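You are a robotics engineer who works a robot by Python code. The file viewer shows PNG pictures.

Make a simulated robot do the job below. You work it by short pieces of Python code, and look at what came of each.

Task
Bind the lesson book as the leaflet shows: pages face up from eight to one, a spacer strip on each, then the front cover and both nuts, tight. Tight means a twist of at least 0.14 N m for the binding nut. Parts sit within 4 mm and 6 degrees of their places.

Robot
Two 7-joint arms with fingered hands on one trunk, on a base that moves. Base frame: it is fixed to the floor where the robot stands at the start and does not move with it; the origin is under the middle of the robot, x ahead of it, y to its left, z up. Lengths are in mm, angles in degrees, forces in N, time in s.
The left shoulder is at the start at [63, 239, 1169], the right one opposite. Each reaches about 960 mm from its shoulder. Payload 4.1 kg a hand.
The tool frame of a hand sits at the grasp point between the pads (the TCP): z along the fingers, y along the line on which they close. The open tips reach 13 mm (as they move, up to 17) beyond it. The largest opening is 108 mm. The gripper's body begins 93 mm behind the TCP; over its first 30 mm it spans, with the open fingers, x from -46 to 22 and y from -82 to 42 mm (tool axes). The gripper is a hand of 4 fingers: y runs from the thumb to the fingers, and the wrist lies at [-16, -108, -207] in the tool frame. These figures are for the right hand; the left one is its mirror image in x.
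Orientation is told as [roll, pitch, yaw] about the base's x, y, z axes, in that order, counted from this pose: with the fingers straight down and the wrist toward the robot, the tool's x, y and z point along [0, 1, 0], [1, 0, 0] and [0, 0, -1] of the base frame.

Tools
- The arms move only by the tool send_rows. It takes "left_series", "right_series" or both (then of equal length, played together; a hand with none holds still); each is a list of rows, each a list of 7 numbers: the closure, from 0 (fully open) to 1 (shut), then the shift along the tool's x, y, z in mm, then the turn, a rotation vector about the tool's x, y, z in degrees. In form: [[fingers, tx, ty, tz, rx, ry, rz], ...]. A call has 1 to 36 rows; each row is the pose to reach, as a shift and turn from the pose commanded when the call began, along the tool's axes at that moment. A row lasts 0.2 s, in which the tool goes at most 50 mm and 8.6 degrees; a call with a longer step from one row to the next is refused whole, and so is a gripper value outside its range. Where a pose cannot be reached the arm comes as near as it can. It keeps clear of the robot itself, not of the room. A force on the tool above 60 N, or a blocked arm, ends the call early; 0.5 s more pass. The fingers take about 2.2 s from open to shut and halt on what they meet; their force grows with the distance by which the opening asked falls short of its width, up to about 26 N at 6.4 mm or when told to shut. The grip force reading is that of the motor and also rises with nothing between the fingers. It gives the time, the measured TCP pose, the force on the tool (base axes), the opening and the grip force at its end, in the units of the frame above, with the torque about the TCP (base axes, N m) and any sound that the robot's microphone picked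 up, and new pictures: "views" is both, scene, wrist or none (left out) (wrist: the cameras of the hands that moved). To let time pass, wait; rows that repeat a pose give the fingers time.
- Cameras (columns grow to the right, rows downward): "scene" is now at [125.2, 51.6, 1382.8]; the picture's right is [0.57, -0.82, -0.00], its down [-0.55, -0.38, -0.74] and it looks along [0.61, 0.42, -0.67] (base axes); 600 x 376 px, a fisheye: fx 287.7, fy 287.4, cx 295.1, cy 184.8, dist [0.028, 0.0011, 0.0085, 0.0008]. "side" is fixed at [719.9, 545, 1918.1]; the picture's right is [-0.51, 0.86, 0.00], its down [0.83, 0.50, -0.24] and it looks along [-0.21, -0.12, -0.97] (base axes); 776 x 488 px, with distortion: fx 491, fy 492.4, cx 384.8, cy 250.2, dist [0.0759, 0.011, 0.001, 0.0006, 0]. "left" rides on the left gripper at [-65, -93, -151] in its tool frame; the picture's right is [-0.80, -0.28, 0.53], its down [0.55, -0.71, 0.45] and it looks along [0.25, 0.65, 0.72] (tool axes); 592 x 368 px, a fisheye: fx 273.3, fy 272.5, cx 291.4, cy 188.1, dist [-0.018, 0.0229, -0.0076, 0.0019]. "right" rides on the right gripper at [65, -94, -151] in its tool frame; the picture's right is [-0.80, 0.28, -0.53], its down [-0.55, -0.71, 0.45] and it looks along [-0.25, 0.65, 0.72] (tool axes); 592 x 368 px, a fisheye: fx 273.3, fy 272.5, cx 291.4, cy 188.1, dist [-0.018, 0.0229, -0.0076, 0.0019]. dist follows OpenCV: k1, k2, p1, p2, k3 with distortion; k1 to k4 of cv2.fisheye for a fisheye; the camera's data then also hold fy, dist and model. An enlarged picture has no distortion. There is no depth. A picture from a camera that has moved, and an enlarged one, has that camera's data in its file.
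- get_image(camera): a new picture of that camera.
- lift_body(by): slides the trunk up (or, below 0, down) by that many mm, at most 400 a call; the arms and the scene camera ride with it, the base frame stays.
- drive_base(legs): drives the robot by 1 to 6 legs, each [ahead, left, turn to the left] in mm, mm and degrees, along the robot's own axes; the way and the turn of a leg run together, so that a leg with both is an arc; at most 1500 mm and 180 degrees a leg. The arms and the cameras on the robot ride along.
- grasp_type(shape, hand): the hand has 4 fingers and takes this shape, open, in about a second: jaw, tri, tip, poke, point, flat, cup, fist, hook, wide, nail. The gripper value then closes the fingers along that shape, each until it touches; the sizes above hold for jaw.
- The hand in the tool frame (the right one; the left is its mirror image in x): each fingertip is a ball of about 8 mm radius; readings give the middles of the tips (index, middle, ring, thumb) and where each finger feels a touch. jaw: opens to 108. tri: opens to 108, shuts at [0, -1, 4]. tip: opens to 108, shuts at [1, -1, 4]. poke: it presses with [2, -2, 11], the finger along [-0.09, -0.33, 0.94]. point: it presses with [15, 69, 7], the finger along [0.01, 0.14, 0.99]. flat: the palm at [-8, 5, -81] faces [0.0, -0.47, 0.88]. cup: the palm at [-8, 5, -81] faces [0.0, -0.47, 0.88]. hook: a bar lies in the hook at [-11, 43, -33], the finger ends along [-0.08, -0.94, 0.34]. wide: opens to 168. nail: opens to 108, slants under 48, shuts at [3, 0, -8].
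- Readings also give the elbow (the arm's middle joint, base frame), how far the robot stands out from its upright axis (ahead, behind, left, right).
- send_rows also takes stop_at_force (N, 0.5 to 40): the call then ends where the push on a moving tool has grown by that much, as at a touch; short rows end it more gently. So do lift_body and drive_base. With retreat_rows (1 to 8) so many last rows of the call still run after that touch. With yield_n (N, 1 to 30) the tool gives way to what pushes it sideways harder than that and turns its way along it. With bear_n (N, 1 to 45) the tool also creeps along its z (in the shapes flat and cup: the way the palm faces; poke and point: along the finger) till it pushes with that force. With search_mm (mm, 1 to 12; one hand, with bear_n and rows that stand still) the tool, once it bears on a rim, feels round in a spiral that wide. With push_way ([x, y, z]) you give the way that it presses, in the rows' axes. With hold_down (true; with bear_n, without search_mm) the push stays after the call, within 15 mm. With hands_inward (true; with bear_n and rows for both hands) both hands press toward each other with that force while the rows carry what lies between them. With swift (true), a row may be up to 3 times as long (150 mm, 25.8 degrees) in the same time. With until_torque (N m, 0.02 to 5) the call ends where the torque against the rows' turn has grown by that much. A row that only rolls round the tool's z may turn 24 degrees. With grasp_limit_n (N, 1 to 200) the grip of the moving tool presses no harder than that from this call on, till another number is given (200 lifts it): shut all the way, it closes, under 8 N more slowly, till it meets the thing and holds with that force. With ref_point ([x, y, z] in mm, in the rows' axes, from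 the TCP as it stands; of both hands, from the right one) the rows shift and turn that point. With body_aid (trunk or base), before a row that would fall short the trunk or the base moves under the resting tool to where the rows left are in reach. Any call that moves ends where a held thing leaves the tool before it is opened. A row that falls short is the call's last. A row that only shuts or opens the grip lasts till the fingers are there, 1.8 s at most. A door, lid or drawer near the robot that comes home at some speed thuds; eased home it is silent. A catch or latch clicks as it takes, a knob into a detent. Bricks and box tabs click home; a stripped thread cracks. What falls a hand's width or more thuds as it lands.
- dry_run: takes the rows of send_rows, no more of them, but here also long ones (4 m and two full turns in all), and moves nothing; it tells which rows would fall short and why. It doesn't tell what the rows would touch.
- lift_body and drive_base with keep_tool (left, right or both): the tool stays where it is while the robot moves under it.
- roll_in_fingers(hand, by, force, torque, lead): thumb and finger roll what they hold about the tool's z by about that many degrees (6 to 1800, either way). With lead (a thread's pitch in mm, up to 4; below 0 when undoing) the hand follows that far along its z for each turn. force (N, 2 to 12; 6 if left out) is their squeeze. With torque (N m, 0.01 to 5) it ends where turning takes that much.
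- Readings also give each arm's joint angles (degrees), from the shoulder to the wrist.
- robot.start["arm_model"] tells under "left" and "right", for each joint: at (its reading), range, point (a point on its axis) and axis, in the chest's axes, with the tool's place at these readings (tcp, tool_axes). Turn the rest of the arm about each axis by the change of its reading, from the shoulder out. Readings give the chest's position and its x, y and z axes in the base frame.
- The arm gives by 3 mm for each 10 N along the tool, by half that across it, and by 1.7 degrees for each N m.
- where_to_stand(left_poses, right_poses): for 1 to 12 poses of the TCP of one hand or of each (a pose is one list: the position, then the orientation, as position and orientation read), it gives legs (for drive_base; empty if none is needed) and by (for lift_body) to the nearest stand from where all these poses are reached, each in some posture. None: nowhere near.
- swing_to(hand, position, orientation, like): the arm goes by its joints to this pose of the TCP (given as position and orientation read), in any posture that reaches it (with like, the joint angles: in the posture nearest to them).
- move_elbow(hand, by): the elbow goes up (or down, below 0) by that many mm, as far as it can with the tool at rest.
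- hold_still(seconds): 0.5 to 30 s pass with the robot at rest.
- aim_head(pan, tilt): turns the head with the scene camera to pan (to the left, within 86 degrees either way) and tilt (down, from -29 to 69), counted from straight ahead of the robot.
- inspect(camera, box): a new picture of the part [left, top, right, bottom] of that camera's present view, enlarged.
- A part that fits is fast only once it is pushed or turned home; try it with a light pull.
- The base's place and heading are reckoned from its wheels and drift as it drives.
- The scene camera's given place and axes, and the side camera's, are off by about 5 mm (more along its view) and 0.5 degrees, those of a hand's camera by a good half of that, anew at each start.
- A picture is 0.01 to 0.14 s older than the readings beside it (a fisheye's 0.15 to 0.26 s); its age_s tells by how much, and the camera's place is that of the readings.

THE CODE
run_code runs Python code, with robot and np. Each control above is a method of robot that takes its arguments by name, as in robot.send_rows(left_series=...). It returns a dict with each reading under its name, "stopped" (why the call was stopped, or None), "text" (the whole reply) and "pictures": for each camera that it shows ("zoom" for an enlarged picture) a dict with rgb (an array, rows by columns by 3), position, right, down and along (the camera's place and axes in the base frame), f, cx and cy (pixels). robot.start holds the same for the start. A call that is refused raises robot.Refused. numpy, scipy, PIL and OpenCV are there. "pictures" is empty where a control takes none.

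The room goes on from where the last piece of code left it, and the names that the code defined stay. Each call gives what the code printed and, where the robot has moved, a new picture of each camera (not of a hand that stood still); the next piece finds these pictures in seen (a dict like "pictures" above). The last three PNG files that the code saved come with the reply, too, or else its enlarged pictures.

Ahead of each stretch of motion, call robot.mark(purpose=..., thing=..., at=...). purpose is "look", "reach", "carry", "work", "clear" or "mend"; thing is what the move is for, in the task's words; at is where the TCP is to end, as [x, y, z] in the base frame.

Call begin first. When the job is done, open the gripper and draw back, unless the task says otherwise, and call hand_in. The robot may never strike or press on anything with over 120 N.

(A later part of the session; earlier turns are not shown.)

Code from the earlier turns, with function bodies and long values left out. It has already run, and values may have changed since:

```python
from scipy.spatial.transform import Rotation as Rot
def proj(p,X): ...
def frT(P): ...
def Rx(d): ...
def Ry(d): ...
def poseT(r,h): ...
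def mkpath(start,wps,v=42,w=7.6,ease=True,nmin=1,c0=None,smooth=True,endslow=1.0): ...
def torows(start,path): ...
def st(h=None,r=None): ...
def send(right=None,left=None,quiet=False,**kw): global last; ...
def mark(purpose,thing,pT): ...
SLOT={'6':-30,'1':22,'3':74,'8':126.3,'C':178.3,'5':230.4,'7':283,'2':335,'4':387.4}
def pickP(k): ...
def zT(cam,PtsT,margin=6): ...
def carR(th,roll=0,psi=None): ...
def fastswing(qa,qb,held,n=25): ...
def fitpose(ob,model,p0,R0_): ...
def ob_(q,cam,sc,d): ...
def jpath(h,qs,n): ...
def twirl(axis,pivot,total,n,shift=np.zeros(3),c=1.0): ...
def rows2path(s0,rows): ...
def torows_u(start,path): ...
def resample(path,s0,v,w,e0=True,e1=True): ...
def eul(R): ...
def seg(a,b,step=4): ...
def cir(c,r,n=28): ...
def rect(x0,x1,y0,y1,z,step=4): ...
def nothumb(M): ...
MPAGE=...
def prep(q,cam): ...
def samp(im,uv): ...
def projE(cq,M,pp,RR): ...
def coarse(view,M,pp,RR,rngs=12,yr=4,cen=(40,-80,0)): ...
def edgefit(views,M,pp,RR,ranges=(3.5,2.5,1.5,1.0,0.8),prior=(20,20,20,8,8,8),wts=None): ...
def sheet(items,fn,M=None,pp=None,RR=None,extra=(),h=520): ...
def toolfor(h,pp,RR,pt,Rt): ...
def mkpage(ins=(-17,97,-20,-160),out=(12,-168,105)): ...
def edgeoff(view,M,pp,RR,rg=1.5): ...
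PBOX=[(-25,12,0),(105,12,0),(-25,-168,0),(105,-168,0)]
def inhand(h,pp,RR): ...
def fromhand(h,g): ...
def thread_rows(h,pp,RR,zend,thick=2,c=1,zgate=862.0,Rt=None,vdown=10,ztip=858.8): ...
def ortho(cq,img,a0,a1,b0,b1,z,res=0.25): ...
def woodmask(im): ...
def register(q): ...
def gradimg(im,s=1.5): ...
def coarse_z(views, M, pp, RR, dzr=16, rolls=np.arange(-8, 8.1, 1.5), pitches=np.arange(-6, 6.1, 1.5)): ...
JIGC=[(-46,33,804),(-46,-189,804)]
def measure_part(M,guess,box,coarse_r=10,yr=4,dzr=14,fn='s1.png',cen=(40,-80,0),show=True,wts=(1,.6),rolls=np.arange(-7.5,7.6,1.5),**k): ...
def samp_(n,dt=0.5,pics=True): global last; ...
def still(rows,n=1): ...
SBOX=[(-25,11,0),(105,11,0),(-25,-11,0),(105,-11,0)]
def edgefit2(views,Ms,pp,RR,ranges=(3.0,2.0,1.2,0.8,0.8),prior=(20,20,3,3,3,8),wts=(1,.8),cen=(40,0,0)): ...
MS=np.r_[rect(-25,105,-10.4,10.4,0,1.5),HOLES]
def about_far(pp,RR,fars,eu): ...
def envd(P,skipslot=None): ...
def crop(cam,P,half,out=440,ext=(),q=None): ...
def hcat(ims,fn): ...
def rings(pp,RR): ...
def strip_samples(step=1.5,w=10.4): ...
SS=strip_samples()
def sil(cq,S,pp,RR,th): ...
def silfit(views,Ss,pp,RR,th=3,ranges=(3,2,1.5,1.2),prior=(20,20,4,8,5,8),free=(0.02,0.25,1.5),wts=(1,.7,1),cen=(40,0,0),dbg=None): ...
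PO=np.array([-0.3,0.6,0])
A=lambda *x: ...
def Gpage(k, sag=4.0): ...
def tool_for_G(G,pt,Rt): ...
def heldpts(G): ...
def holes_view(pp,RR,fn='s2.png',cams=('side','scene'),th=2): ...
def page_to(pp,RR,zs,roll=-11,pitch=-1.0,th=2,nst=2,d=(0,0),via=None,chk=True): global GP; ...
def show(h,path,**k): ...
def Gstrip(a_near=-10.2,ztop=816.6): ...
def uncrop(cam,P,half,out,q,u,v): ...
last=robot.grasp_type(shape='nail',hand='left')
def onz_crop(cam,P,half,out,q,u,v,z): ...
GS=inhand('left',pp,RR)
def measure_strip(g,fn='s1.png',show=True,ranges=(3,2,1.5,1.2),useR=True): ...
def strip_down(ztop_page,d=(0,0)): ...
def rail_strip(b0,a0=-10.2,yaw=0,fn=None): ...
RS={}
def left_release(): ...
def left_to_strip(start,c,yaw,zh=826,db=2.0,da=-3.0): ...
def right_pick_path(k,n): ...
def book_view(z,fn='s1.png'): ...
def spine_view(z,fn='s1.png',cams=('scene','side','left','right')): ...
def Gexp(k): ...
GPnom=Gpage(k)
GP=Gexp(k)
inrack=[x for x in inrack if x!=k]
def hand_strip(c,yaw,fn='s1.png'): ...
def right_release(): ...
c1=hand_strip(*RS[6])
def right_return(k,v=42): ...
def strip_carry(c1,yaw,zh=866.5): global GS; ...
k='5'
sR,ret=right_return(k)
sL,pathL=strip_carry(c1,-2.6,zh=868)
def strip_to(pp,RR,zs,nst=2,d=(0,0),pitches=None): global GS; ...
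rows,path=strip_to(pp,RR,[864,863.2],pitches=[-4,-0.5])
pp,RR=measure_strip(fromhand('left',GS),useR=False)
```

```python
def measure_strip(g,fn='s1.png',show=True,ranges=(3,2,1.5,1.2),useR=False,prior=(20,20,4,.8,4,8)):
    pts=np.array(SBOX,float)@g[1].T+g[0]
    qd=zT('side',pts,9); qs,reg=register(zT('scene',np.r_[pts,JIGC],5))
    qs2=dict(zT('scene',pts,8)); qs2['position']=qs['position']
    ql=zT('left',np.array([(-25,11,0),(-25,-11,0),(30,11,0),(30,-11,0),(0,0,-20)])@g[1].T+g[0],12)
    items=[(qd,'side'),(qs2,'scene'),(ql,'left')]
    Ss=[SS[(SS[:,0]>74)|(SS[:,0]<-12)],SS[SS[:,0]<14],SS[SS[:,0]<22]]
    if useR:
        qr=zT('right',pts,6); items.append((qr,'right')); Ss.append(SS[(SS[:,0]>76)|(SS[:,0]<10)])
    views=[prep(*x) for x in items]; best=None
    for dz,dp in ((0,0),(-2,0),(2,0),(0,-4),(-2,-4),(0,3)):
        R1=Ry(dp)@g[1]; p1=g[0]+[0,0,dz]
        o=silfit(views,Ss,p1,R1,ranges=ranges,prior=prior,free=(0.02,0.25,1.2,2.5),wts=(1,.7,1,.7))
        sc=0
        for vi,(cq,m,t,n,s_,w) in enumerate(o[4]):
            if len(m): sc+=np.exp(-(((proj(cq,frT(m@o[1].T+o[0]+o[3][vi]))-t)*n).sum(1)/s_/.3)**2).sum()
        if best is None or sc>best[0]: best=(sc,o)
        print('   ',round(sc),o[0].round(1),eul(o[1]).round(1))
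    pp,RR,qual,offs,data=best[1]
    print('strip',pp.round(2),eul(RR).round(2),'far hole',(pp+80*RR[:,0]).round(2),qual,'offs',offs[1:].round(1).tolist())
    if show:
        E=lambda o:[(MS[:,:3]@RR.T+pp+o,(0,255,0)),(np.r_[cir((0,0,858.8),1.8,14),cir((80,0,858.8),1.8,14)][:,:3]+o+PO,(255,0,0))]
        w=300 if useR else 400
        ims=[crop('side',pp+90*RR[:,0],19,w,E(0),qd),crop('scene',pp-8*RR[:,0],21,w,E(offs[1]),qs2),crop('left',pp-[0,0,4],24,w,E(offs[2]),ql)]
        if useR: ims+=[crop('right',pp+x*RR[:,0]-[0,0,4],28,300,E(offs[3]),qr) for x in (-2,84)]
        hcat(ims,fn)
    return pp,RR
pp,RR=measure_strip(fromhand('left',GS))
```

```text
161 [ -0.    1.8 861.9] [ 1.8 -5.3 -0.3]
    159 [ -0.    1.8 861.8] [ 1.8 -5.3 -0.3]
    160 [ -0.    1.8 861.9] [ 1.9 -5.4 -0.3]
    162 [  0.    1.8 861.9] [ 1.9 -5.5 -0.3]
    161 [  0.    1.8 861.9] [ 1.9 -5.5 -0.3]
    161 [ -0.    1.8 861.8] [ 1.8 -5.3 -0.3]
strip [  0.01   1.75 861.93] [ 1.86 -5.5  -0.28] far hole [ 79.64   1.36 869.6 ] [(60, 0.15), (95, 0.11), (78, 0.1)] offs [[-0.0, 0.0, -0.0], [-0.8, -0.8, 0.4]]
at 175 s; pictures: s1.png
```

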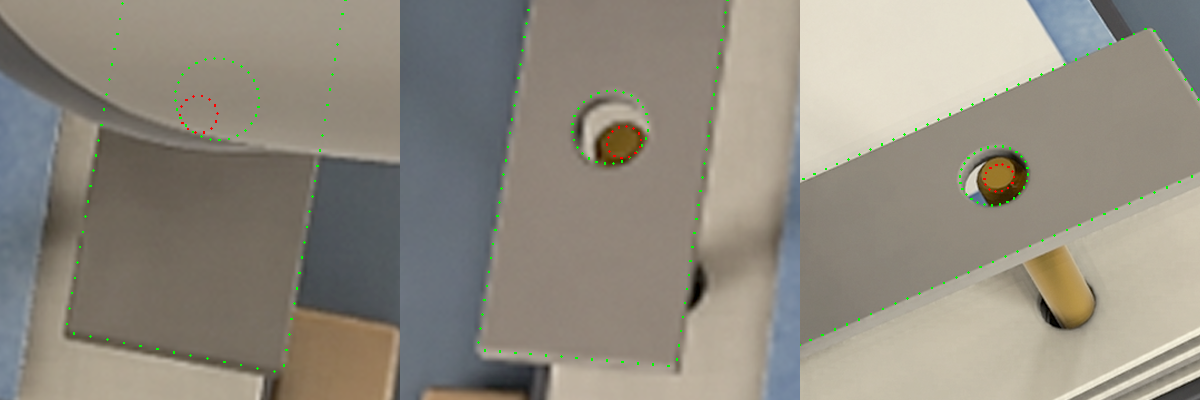

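```python
rows,path=strip_to(pp,RR,[861.5,857.5,855.2],pitches=[-5,-4.5,-4.5]); print(np.round(rows[:3],2))
mark('carry','spacer strip',path[-1][0])
send(left=rows)
pp,RR=measure_strip(fromhand('left',GS))
```

```text
[[ 1.   -0.2   1.02  0.78 -0.03 -0.5  -0.27]
 [ 1.    0.43  1.08  5.05 -0.02 -1.   -0.27]
 [ 1.    0.77  1.1   7.33 -0.02 -1.   -0.27]]
left T [ 36.6   1.8 854.8] ori [ -9.7   0.7 -88.5] open 14.1 gf 5.2 F [0.2 0.3 0.5] tq [-0.    0.02  0.01] q [ 36.  22. -53.  92.  74. -76. -48.] tips [[-1.5, 15.9, -6.9], [9.1, -3.4, -60.9], [26.3, -4.4, -70.1], [-0.8, -14.7, -8.7]] {'left_touch': [[3.0, 10.8, -1.1], None, None, [3.9, -10.7, -1.1]]}
t 176.4 stopped None chest z 1375.2 {}
    149 [ -0.5   0.5 855.5] [ 2.  -4.5  0.1]
    149 [ -0.5   0.5 855.4] [ 1.9 -4.5  0.1]
    149 [ -0.5   0.5 855.5] [ 1.9 -4.6  0.1]
    149 [ -0.5   0.5 855.5] [ 1.9 -4.6  0.1]
    149 [ -0.5   0.5 855.5] [ 2.  -4.6  0.1]
    151 [ -0.5   0.5 855.4] [ 1.9 -4.4  0.1]
strip [ -0.51   0.54 855.39] [ 1.91 -4.43  0.06] far hole [ 79.25   0.63 861.57] [(57, 0.13), (85, 0.1), (65, 0.06)] offs [[0.0, 0.0, 0.0], [-1.7, -0.4, 0.1]]
at 176 s; pictures: scene, left, side, s1.png
```

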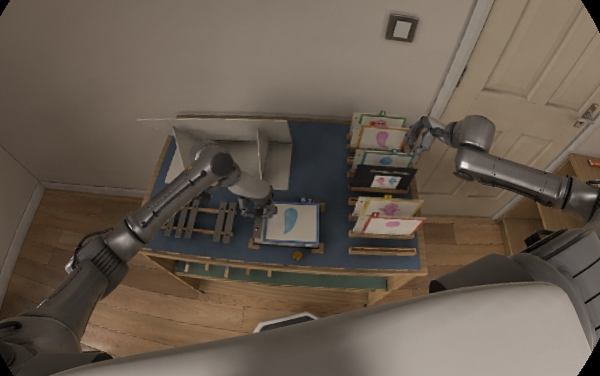

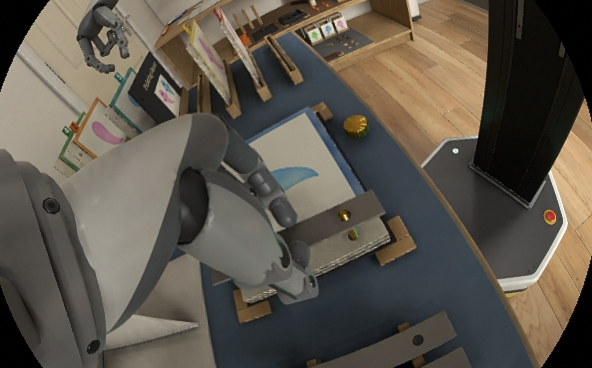

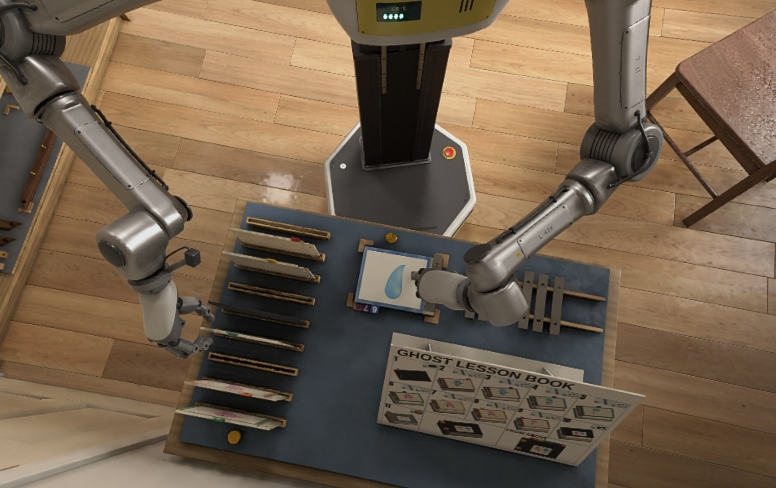

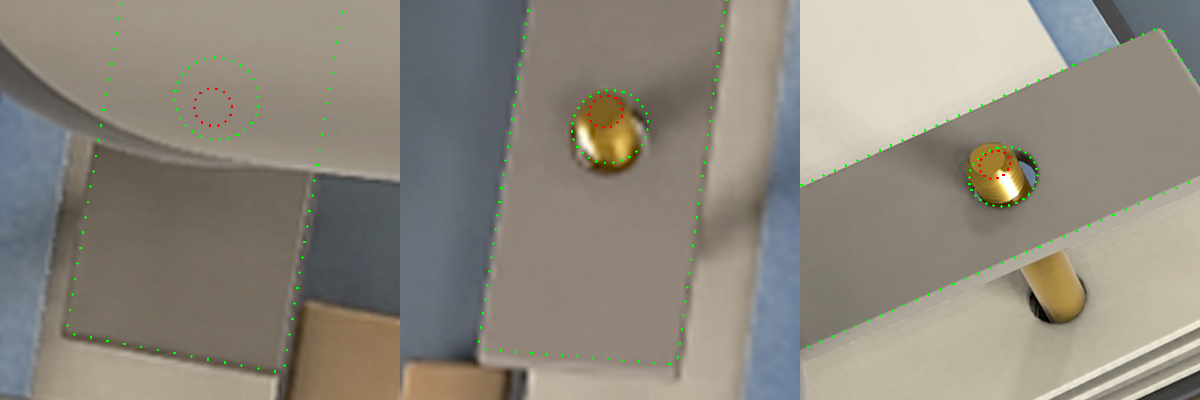

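```python
p,R=poseT(last,'left')
path=[(p+[0.8,0.1,-1],R,1),(p+[0.8,0.1,-5],R,1),(p+[0.8,0.1,-8],R,1)]
mark('carry','spacer strip',path[-1][0]); GS=inhand('left',pp,RR)
send(left=still(torows((p,R),path),2))
pp,RR=measure_strip(fromhand('left',GS))
hcat([crop('left',(85,0,850),35,500,[],zT('left',[(60,-15,870),(110,25,830),(60,25,870),(110,-15,830)],5)),crop('side',(85,0,850),35,500,[],zT('side',[(50,-25,850),(120,25,850)],5))],'s2.png')
```

```text
left T [ 37.1   2.7 845.6] ori [ -9.7   0.7 -88.5] open 14.1 gf 5.3 F [ 0.6  0.2 -0.5] tq [0.   0.01 0.  ] q [ 35.  21. -53.  90.  74. -75. -48.] tips [[-1.5, 15.9, -6.9], [9.1, -3.4, -60.9], [26.3, -4.4, -70.1], [-0.8, -14.7, -8.7]] {'left_touch': [[3.2, 10.5, -0.5], None, None, [4.8, -9.9, -0.5]]}
t 177.5 stopped None chest z 1375.2 {}
    136 [ -0.5   0.5 845.6] [ 1.8 -3.8 -0.1]
    136 [ -0.5   0.5 845.5] [ 1.7 -3.7 -0.2]
    136 [ -0.5   0.5 845.7] [ 1.7 -3.8 -0.1]
    136 [ -0.4   0.5 845.6] [ 1.7 -3.9 -0.2]
    134 [ -0.4   0.5 845.6] [ 1.7 -3.8 -0.2]
    136 [ -0.5   0.5 845.6] [ 1.8 -3.7 -0.2]
strip [ -0.48   0.52 845.55] [ 1.75 -3.74 -0.16] far hole [ 79.35   0.29 850.76] [(48, 0.08), (75, 0.11), (62, 0.04)] offs [[-0.0, 0.2, 0.0], [-0.3, -0.0, 0.2]]
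at 178 s; pictures: scene, left, side, s1.png, s2.png
```

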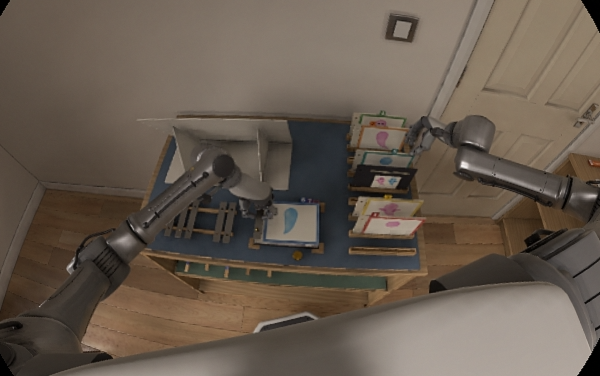

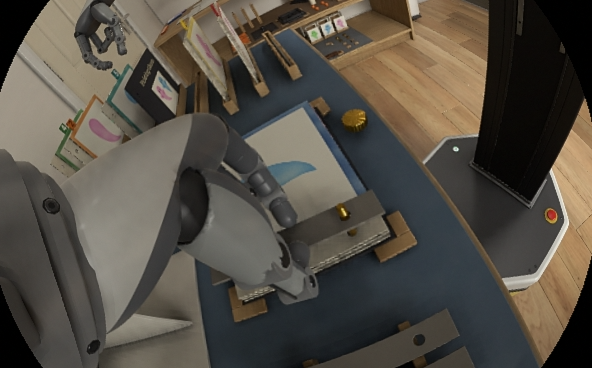

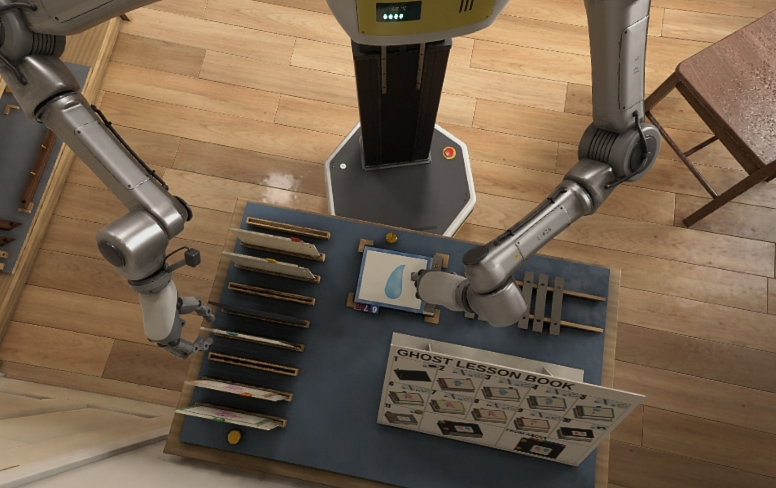

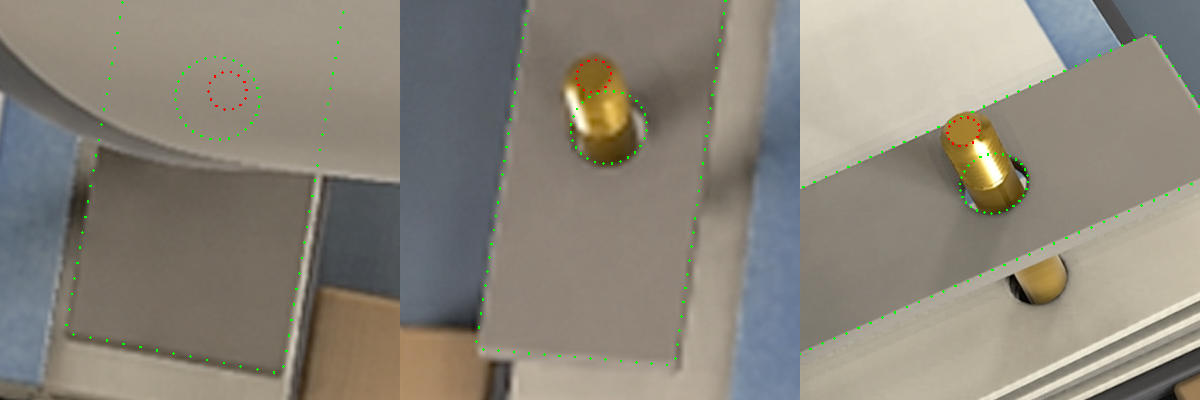

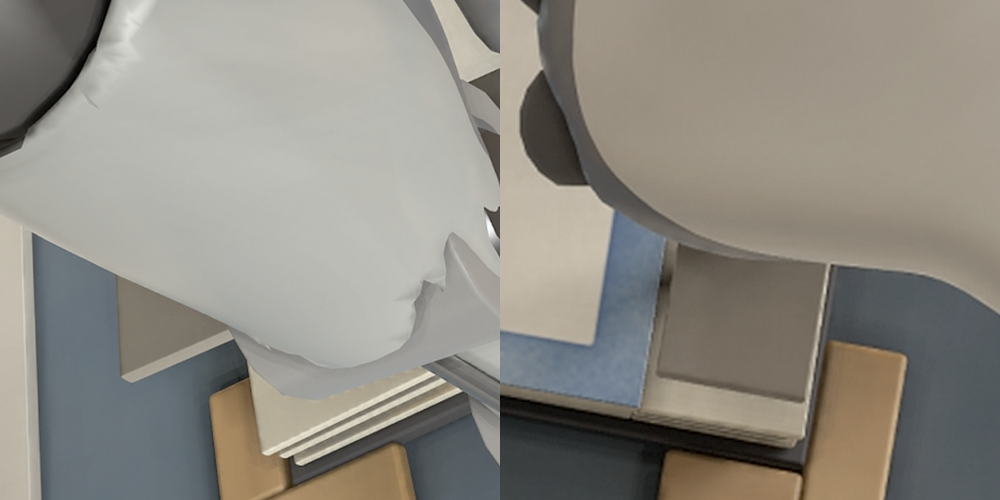

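```python
strip_down(825.6,d=(0,0.5))
RS[5],im=rail_strip(286.5)
q=zT('side',[(SLOT[k]-40,-250,931),(SLOT[k]+40,-460,931)],10)
top=np.array([(SLOT[k],b,931.4) for b in np.linspace(-263,-443,25)])
hcat([im,crop('side',(SLOT[k],-360,931),110,600,[(top,(0,255,0))],q)],'s1.png')
```

```text
left T [ 37.5   1.9 829.6] ori [ -9.7   0.7 -88.5] open 14.1 gf 5.2 F [-0.2  0.6 -0.1] tq [-0.01 -0.02  0.02] q [ 35.  20. -54.  88.  74. -74. -51.] tips [[-1.5, 15.9, -6.9], [9.1, -3.4, -60.9], [26.3, -4.4, -70.1], [-0.8, -14.7, -8.7]] {'left_touch': [[3.3, 11.0, -0.2], None, None, [3.6, -10.1, -0.5]]}
t 178.6 stopped None chest z 1375.2 {}
rail strip centre [ 29.67 280.56 816.6 ] yaw 0.46 [(244, 0.33)]
at 179 s; pictures: scene, left, side, s1.png
```

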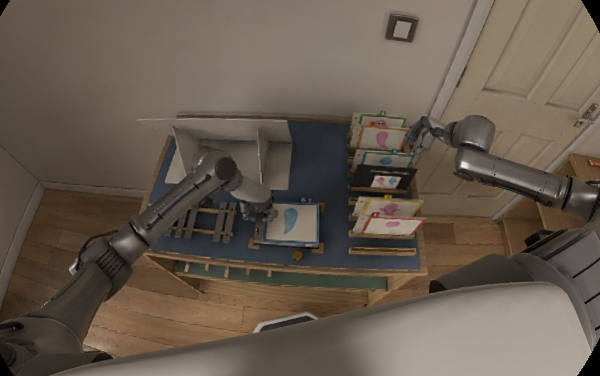

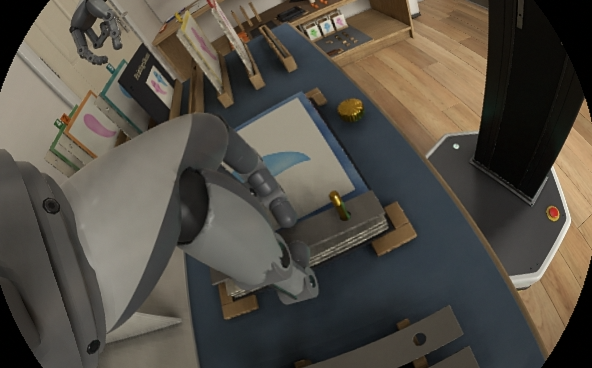

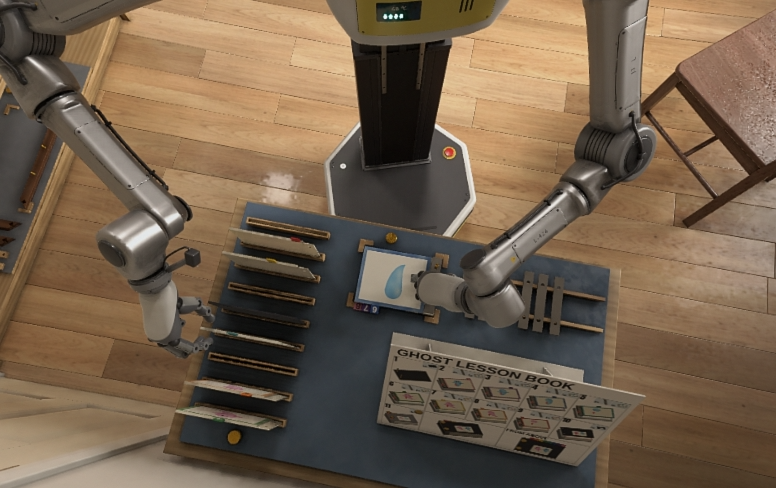

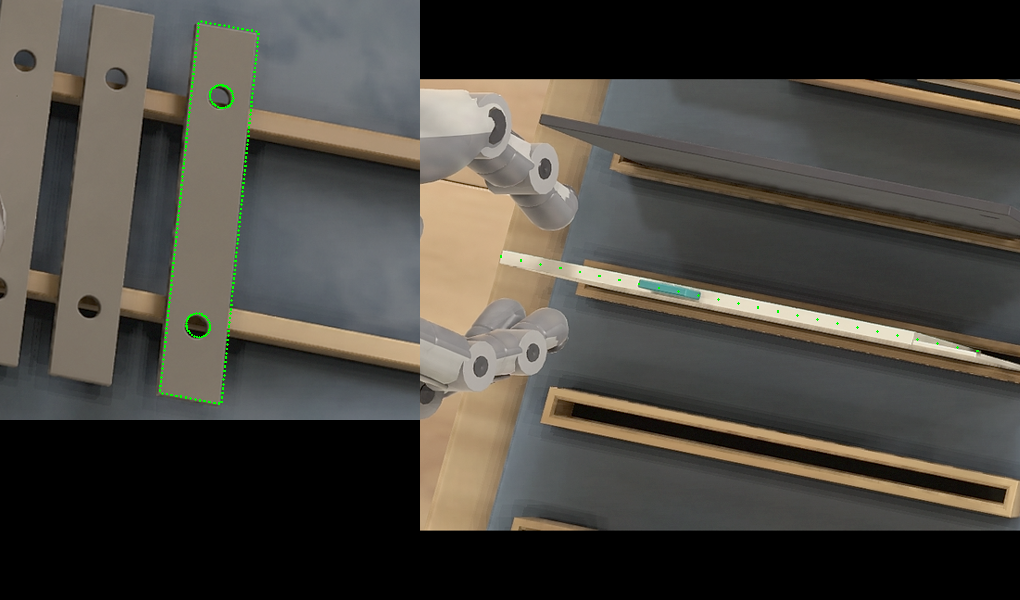

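```python
st('right')
def release_and_reach(si,k,db=-0.3):
    sL=poseT(last,'left'); rel=left_release(); send(left=torows(sL,rel),quiet=True)
    sL=poseT(last,'left'); pathL=left_to_strip(sL,*RS[si],zh=824,db=db,da=-3)
    sR,pathR=right_pick_path(k,len(pathL))
    mark('reach','page '+k if k!='C' else 'front cover',pickP(k))
    send(left=still(torows(sL,pathL),1),right=torows(sR,pathR))
release_and_reach(5,k)
spine_view(821.2,cams=('scene','side','left'))
```

```text
right T [ 234.8 -416.8  965.4] ori [19.  -0.1  0.2] open 26.5 gf 0.0 F [0.9 0.2 0.5] tq [ 0.01  0.03 -0.02] q [  0.  77. -34. 113.  27. -33.  82.] tips [[11.2, 21.0, 3.6], [-8.3, 20.7, 4.2], [-26.8, -7.5, -60.4], [-0.9, -21.3, 2.5]] {}
t 178.6 stopped None chest z 1375.2 {}
left T [ 25.5 280.5 823.2] ori [ -0.4  -0.5 -89.1] open 21.9 gf 0.2 F [0.  0.6 0.7] tq [-0.02 -0.03  0.  ] q [ 32.  41. -41.  78.  90. -77. -86.] tips [[-2.2, 18.7, -7.1], [8.5, -4.0, -51.0], [27.0, -8.8, -60.1], [-0.5, -19.0, -8.9]] {}
right T [ 229.7 -416.1  917.7] ori [19.  -0.1  0.1] open 0.3 gf 13.4 F [ 0.6 -0.   1.7] tq [ 0.02  0.02 -0.01] q [ -0.  72. -36. 108.  22. -31.  82.] tips [[11.0, 4.4, 5.0], [-8.8, 6.7, 5.3], [-26.8, -7.5, -60.4], [-0.2, -12.0, 4.1]] {'right_touch': [[9.6, -0.5, 5.2], [-9.0, -0.7, 5.2], None, [0.5, -5.3, 4.1]]}
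t 183.2 stopped None chest z 1374.9 {}
at 183 s; pictures: scene, right, left, side, s1.png, s2.png
```

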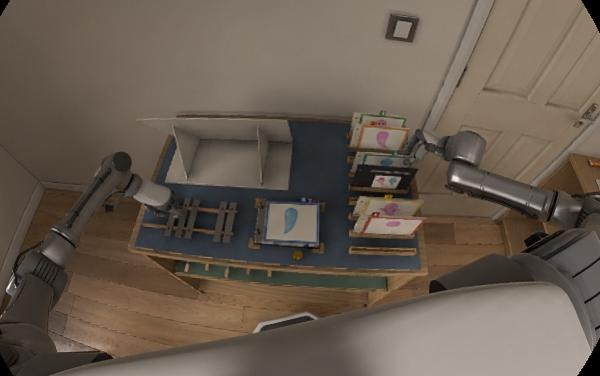

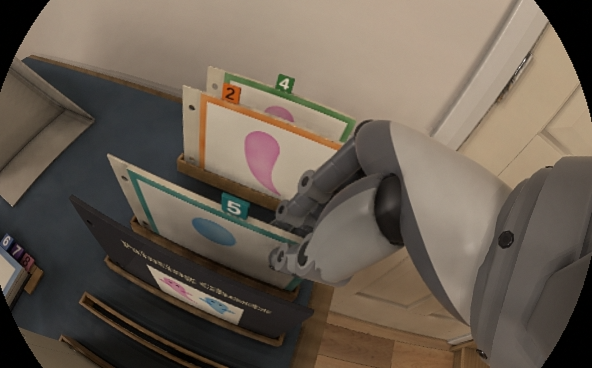

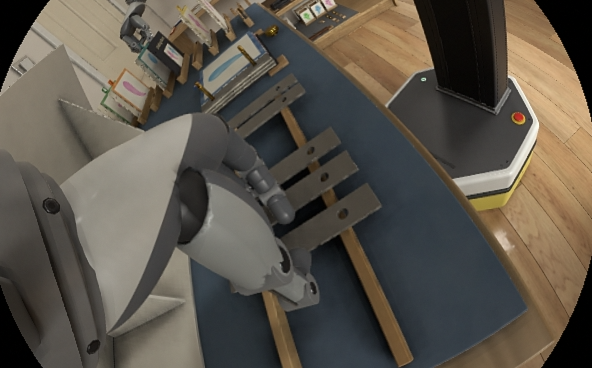

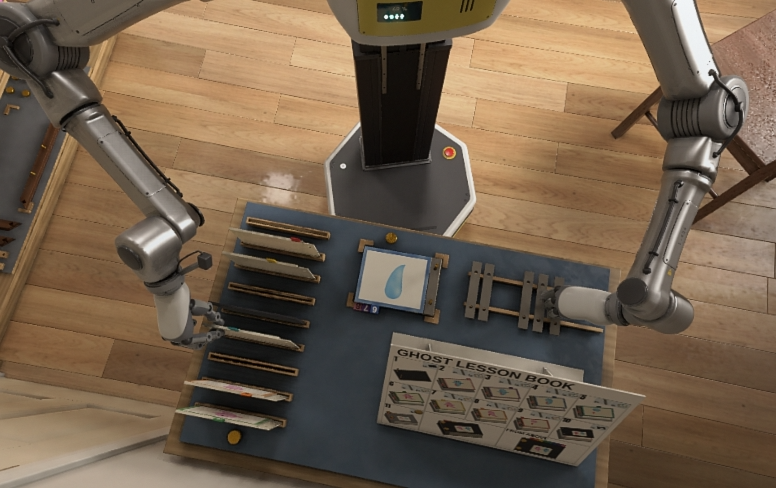

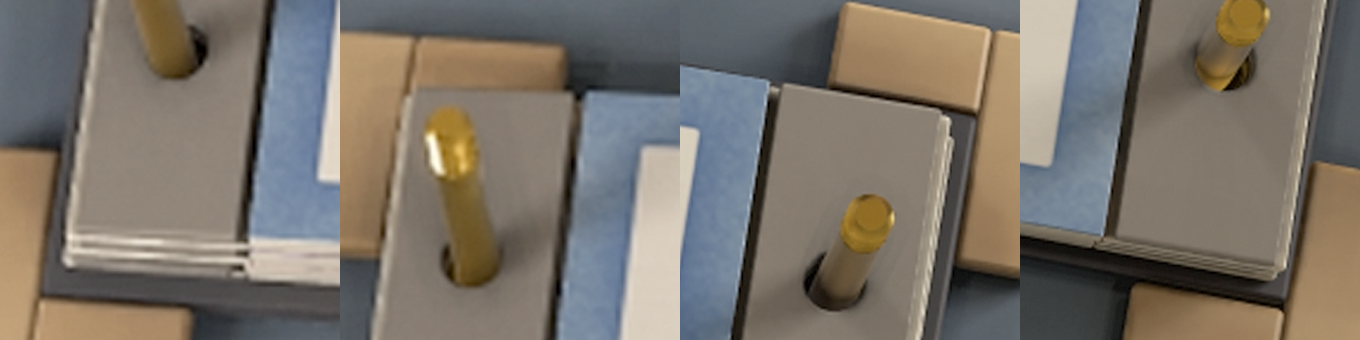

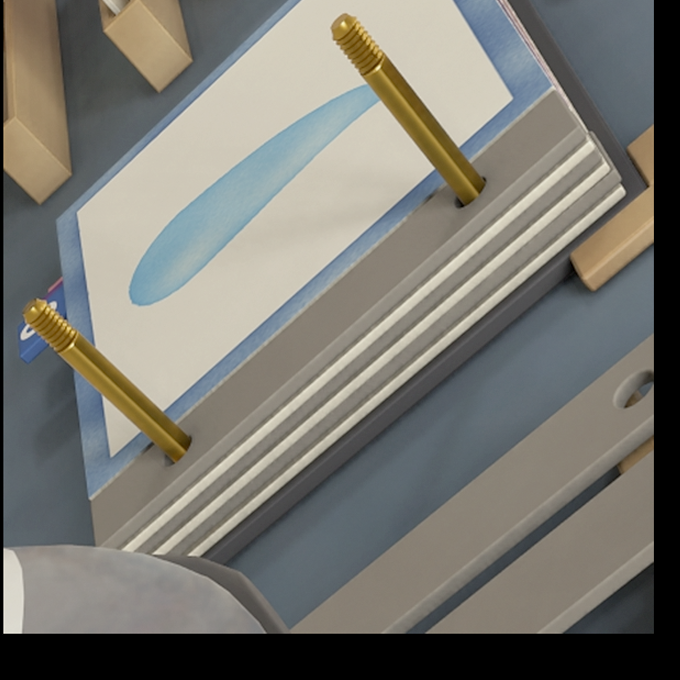

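```python
GPm6=GP; DR=GPm6[1]@GPnom[1].T; Dp=GPm6[0]-DR@GPnom[0]; print(np.degrees(Rot.from_matrix(DR).as_rotvec()).round(1),Dp.round(1))
def page_carry(k,zh=882,roll=-9,lift=152):
    global GP,GPnom,inrack
    GPnom=Gpage(k); GP=Gexp(k); ph,Rh=tool_for_G(GP,(PO[0],PO[1],zh),Ry(-1)@Rx(roll))
    sR=poseT(last,'right'); p,R=sR; a=SLOT[k]
    if a>150: wps=[(p+[0,0,40],R,1),(p+[-2,5,lift],R,1),(A(120+.36*(a-20),-335,942+lift),carR(22,0),1),(A(105+.07*a,-212,1052),carR(63,2),1),(A(95,-155,975),carR(85,6),1),(ph,Rh,1)]
    else: wps=[(p+[0,0,36],R,1),(p+[0,-8,62],carR(12),1),(A(a+.35*(90-a),-410,1005),carR(42,0),1),(A(a+.7*(90-a),-335,1022),carR(70,2),1),(A(87,-205,995),carR(86,4),1),(ph+[0,-4,30],Rh,1),(ph,Rh,1)]
    path=mkpath(sR,wps,c0=1,v=40,w=7); inrack=[x for x in inrack if x!=k]
    show('right',path,held=heldpts(GP)); rows=torows(sR,path); print(robot.dry_run(right_series=rows)['text'][:22])
    return rows,path
rows,path=page_carry(k)
```

```text
[-2.   3.4 -0.4] [-2.9  0.6 -2.4]
0 [ 230 -416 937] [ 0 74 -36 110 24 -32 82] hand 19 ('pgC', 12) held -2 slot5
1 [ 230 -416 970] [ 0 78 -34 114 27 -34 83] hand 43 ('pgC', 2) held 31 slot5
2 [ 229 -415 1009] [ 0 83 -33 118 31 -35 85] hand 75 ('pgC', 2) held 48 pgC
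3 [ 229 -413 1048] [ 1 88 -31 122 34 -35 86] hand 111 ('pgC', 2) held 49 pgC
4 [ 224 -401 1079] [ 5 92 -31 126 42 -38 86] hand 140 ('pgC', 1) held 50 pgC
5 [ 214 -377 1088] [ 15 92 -36 127 55 -46 81] hand 144 ('pgC', 1) held 43 pgC
6 [ 205 -355 1092] [ 22 89 -38 127 65 -54 79] hand 146 ('pgC', 1) held 46 pgC
7 [ 194 -332 1094] [ 28 86 -39 126 73 -61 78] hand 146 ('pgC', 1) held 56 pgC
8 [ 183 -311 1092] [ 33 82 -41 124 79 -67 78] hand 143 ('pgC', 1) held 65 tab3
9 [ 170 -290 1088] [ 37 79 -43 122 84 -72 79] hand 138 ('pgC', 1) held 53 tab3
10 [ 156 -269 1081] [ 41 75 -46 119 89 -76 80] hand 133 ('pgC', 1) held 56 tab3
11 [ 143 -249 1072] [ 43 71 -49 116 94 -79 81] hand 122 ('pgC', 4) held 52 leaf
12 [ 131 -229 1062] [ 46 68 -51 113 99 -81 82] hand 108 ('pgC', 6) held 53 leaf
13 [ 120 -211 1051] [ 48 64 -54 108 103 -83 83] hand 98 ('pgC', 6) held 63 leaf
14 [ 112 -193 1036] [ 50 60 -57 103 107 -85 82] hand 89 ('pgC', 6) held 66 strut
15 [ 104 -176 1014] [ 50 55 -60 96 111 -87 82] hand 68 ('pgC', 11) held 55 strut
16 [ 97 -159 984] [ 51 49 -63 87 114 -89 80] hand 49 ('pgC', 11) held 52 strut
17 [ 92 -146 948] [ 50 44 -66 79 115 -90 78] hand 42 ('pgC', 15) held 52 strut
18 [ 90 -139 920] [ 50 39 -67 72 115 -91 75] hand 33 ('leaf', 19) held 34 posts
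19 [ 89 -136 905] [ 50 37 -68 68 114 -91 74] hand 27 ('leaf', 19) held 21 posts

every row is in reach
at 183 s; pictures: scene, side
```

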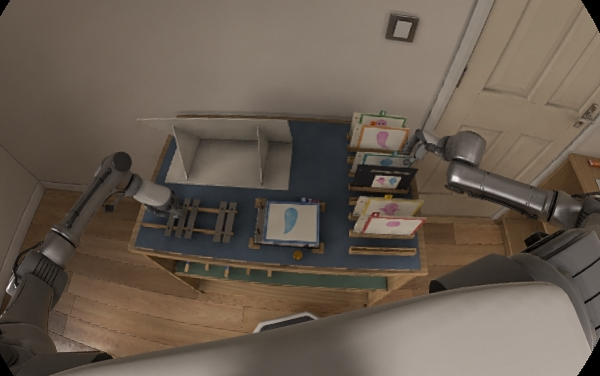

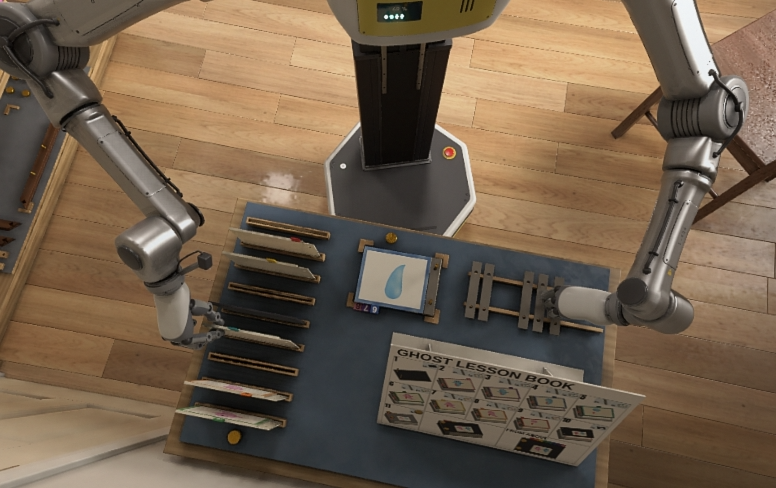

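```python
def page_go(k,rows,path):
    mark('carry','page '+k if k!='C' else 'front cover',path[-1][0])
    send(right=still(rows,2))
    g=fromhand('right',GP); print('guess',g[0].round(1),eul(g[1]).round(1))
    Rm=g[1]@Rx(-4); c=g[0]+g[1]@A(90,-140,0); g2=(c-Rm@A(90,-140,0),Rm)
    pp,RR=measure_part(MPAGE,g2,PBOX,10,4,dzr=16); pp,RR=measure_part(MPAGE,(pp,RR),PBOX,0,0,dzr=5,rolls=np.arange(-3,3.1,.75))
    return pp,RR
pp,RR=page_go(k,rows,path)
```

```text
right T [  89.9 -134.5  903.3] ori [-76.3  81.1 -96.2] open 0.3 gf 14.9 F [ 0.2  0.2 -1. ] tq [-0.06 -0.03 -0.03] q [ 44.  36. -57.  70. 106. -97.  77.] tips [[10.1, 4.3, 3.8], [-8.9, 5.5, 4.4], [-27.0, -3.3, -71.1], [0.2, -10.7, 3.0]] {'right_touch': [[9.1, 0.3, 5.1], [-9.5, 0.0, 3.4], None, [1.1, -4.8, 2.8]]}
t 188.8 stopped None chest z 1374.9 {}
guess [  0.6   2.  879.8] [-9.3 -1.  -0.1]
part [ -2.19   2.41 874.41] [-10.68  -2.81   0.94] far hole [ 77.7    3.71 878.33] (0.13, 0.8) reg [[0.11, 0.69], [0.57, 0.42]]
part [ -2.18   2.43 874.49] [-10.63  -2.78   0.93] far hole [ 77.71   3.73 878.37] (0.14, 0.81) reg [[0.11, 0.68], [0.56, 0.42]]
at 189 s; pictures: scene, right, side, s1.png
```

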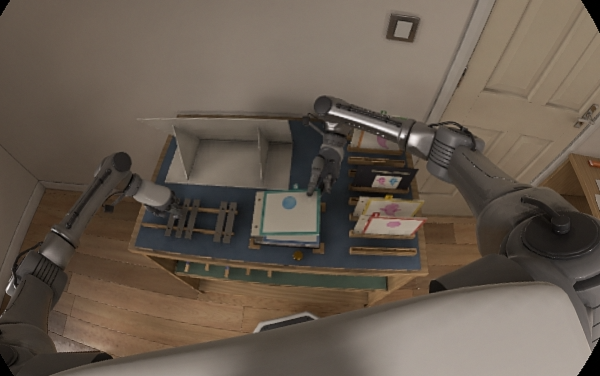

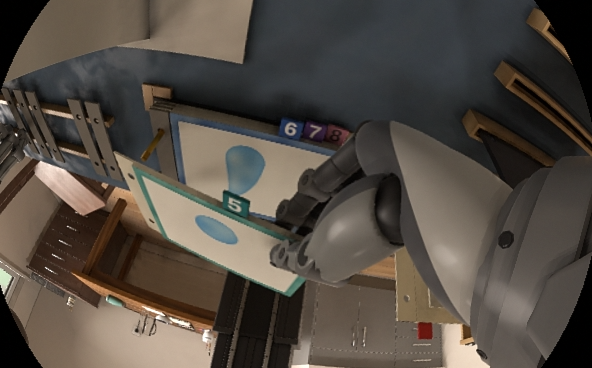

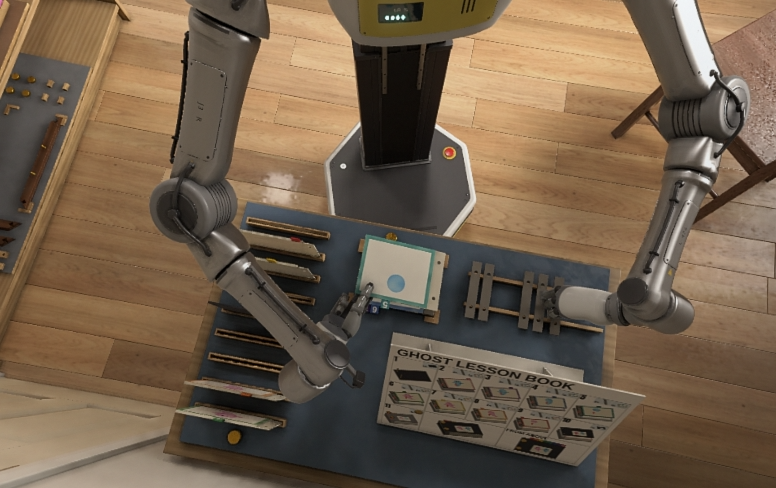

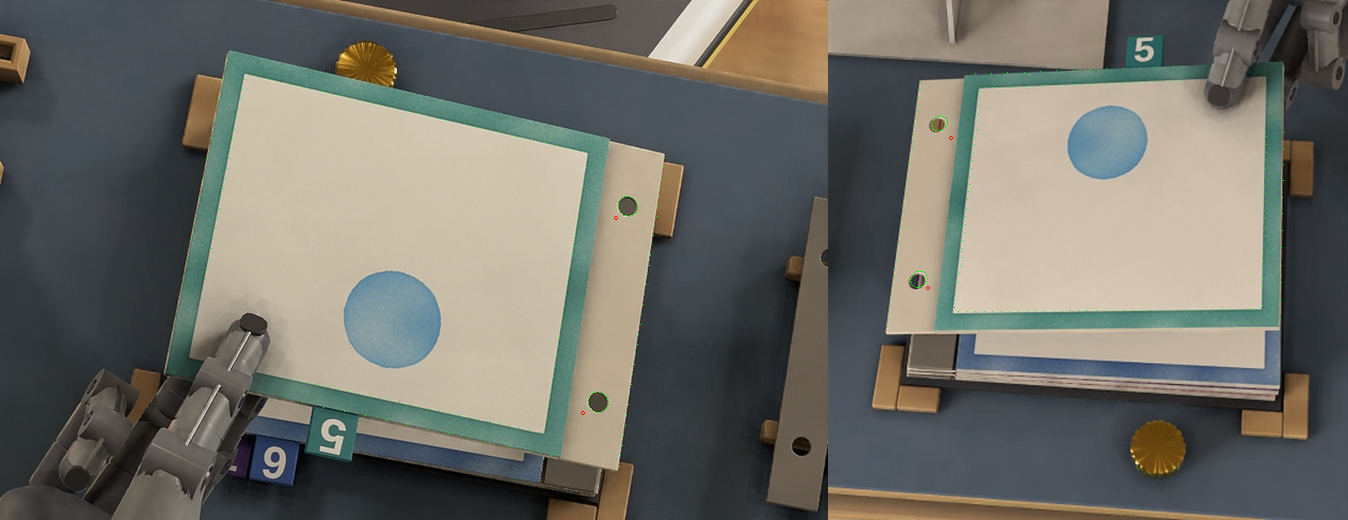

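```python
BZ=A(-0.2,0.05,-1.3)
def page_step(zs,roll=-10.5,pitch=-0.8,d=(0,0),name=None):
    global pp,RR
    rows,path=page_to(pp+BZ,RR,zs,roll=roll,pitch=pitch,chk=False,d=d); print(np.round(rows[:len(zs)],1))
    mark('carry',name or 'page '+k,path[-1][0]); send(right=rows)
    g=fromhand('right',GP)
    pp,RR=measure_part(MPAGE,(g[0]-BZ,g[1]),PBOX,4,2,dzr=6,rolls=np.arange(-3,3.1,.75),show=False)
    holes_view(pp+BZ,RR,cams=('side','right'))
page_step([867,863])
```

```text
[[ 1.  -1.3 10.  -1.5  2.   0.6  0.6]
 [ 1.  -0.7 13.9 -1.4  2.   0.6  0.6]]
right T [  90.  -140.   889.9] ori [ -88.4   81.  -109.1] open 0.3 gf 14.8 F [-0.6  0.2 -0.8] tq [-0.01 -0.05 -0.01] q [ 44.  34. -57.  65. 106. -97.  74.] tips [[10.1, 4.3, 3.8], [-8.9, 5.5, 4.4], [-27.0, -3.3, -71.1], [0.2, -10.7, 3.0]] {'right_touch': [[10.1, -0.7, 5.1], [-9.4, 0.0, 4.1], None, [1.5, -4.7, 2.9]]}
t 190.1 stopped None chest z 1374.9 {}
part [ -0.33   0.47 864.84] [-10.23  -0.91  -0.1 ] far hole [ 79.66   0.34 866.12] (0.14, 0.94) reg [[0.11, 0.73], [0.57, 0.48]]
at 190 s; pictures: scene, right, side, s2.png
```

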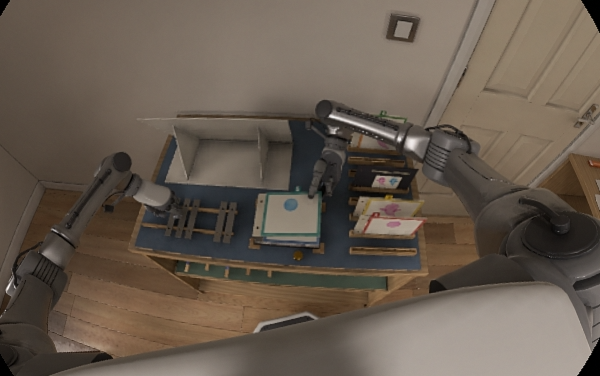

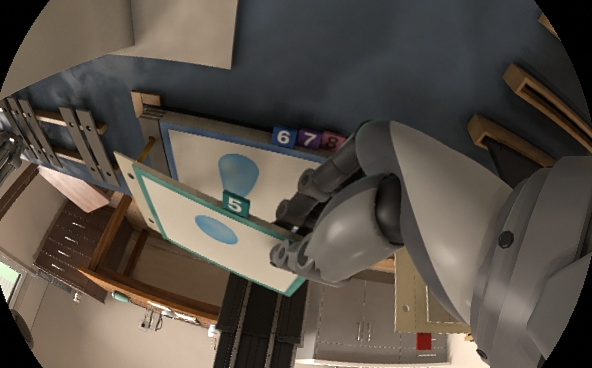

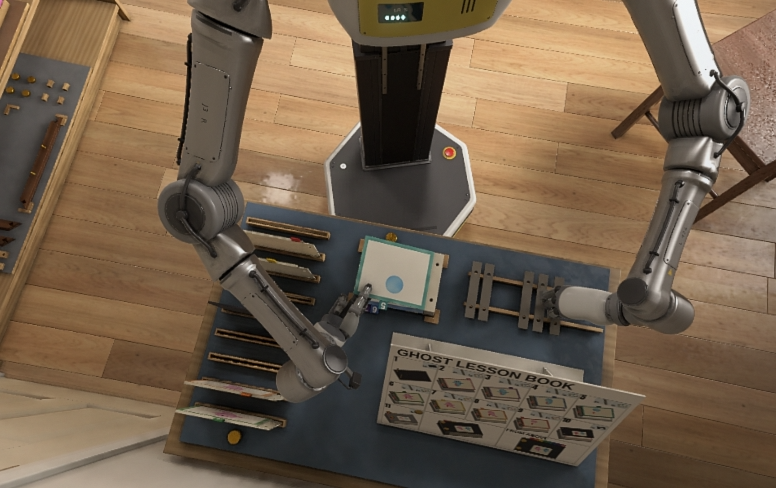

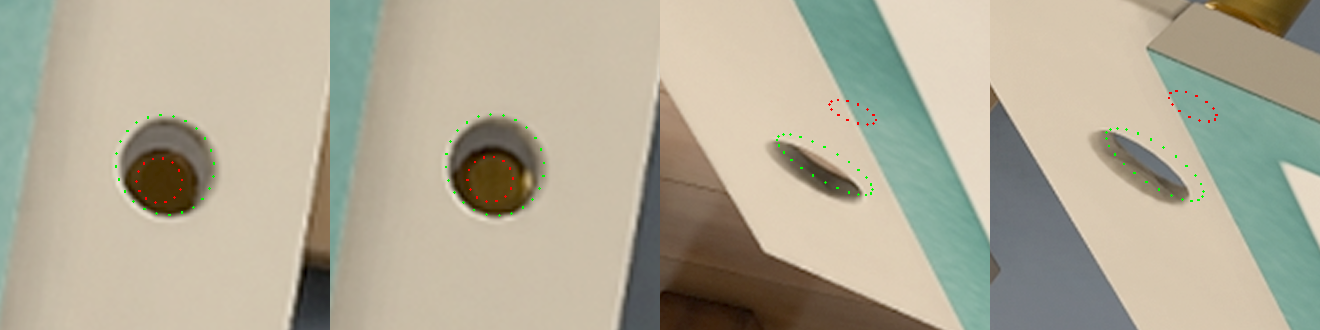

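```python
page_step([860,855.5],d=(0.2,-0.2))
def page_down(zend,roll=-14):
    z0=pp[2]+BZ[2]; n=max(2,int(np.ceil((z0-zend)/7.5))+1); f=np.linspace(0,1,n+1)[1:]; f=.5*f+.5*(1-np.cos(np.pi*f))/2
    r0=eul(RR)[0]; rows,path=page_to(pp+BZ,RR,z0+(zend-z0)*f,roll=r0+(roll-r0)*f,pitch=-1,nst=0,chk=False); show('right',path[-1:])
    mark('carry','page '+k if k!='C' else 'front cover',path[-1][0]); send(right=rows,stop_at_force=4)
ok=pp[2]<858.3 and (pp+80*RR[:,0])[2]<859.8 and np.hypot(*(pp-PO)[:2])<1.3 and np.hypot(*(pp+80*RR[:,0]-PO-[80,0,0])[:2])<1.3
print(ok)
if ok:
    page_down(833); c1=hand_strip(*RS[5])
```

```text
[[ 1.   1.   2.9 -0.5 -0.  -0.1  0.3]
 [ 1.   1.7  7.4 -0.5 -0.  -0.1  0.3]]
right T [  90.6 -139.2  881.7] ori [ -91.1   80.7 -111.8] open 0.3 gf 15.1 F [-0.1  0.4 -0.4] tq [-0.   -0.01  0.01] q [ 44.  33. -57.  62. 106. -98.  73.] tips [[10.1, 4.3, 3.8], [-8.9, 5.5, 4.4], [-27.0, -3.3, -71.1], [0.2, -10.7, 3.0]] {'right_touch': [[10.0, 0.1, 4.7], [-8.5, 0.0, 3.7], None, [1.4, -5.2, 2.8]]}
t 191.4 stopped None chest z 1374.9 {}
part [  0.11   0.63 857.22] [-10.42  -0.58  -0.08] far hole [ 80.11   0.52 858.04] (0.11, 0.94) reg [[0.04, 0.74], [0.5, 0.48]]
True
0 [ 90 -137 868] [ 46 31 -61 58 106 -97 73] hand 10 ('stack2', 6) held 99 

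right T [  90.4 -135.7  869.1] ori [ -83.    77.2 -103.9] open 0.3 gf 15.0 F [-0.   0.2  0.7] tq [-0.03 -0.01 -0.02] q [ 44.  31. -58.  60. 104. -98.  74.] tips [[10.1, 4.3, 3.8], [-8.9, 5.5, 4.4], [-27.0, -3.3, -71.1], [0.2, -10.7, 3.0]] {'right_touch': [[9.6, -0.2, 4.9], [-8.4, 0.0, 3.8], None, [2.0, -5.0, 3.1]]}
t 192.9 stopped None chest z 1374.9 {}
hand cam: centre [ 27.92 277.97 816.6 ] yaw 2.18 [(104, 0.25)] in tool [3.56 4.09 6.01]
at 193 s; pictures: scene, right, side, s2.png, s1.png
```

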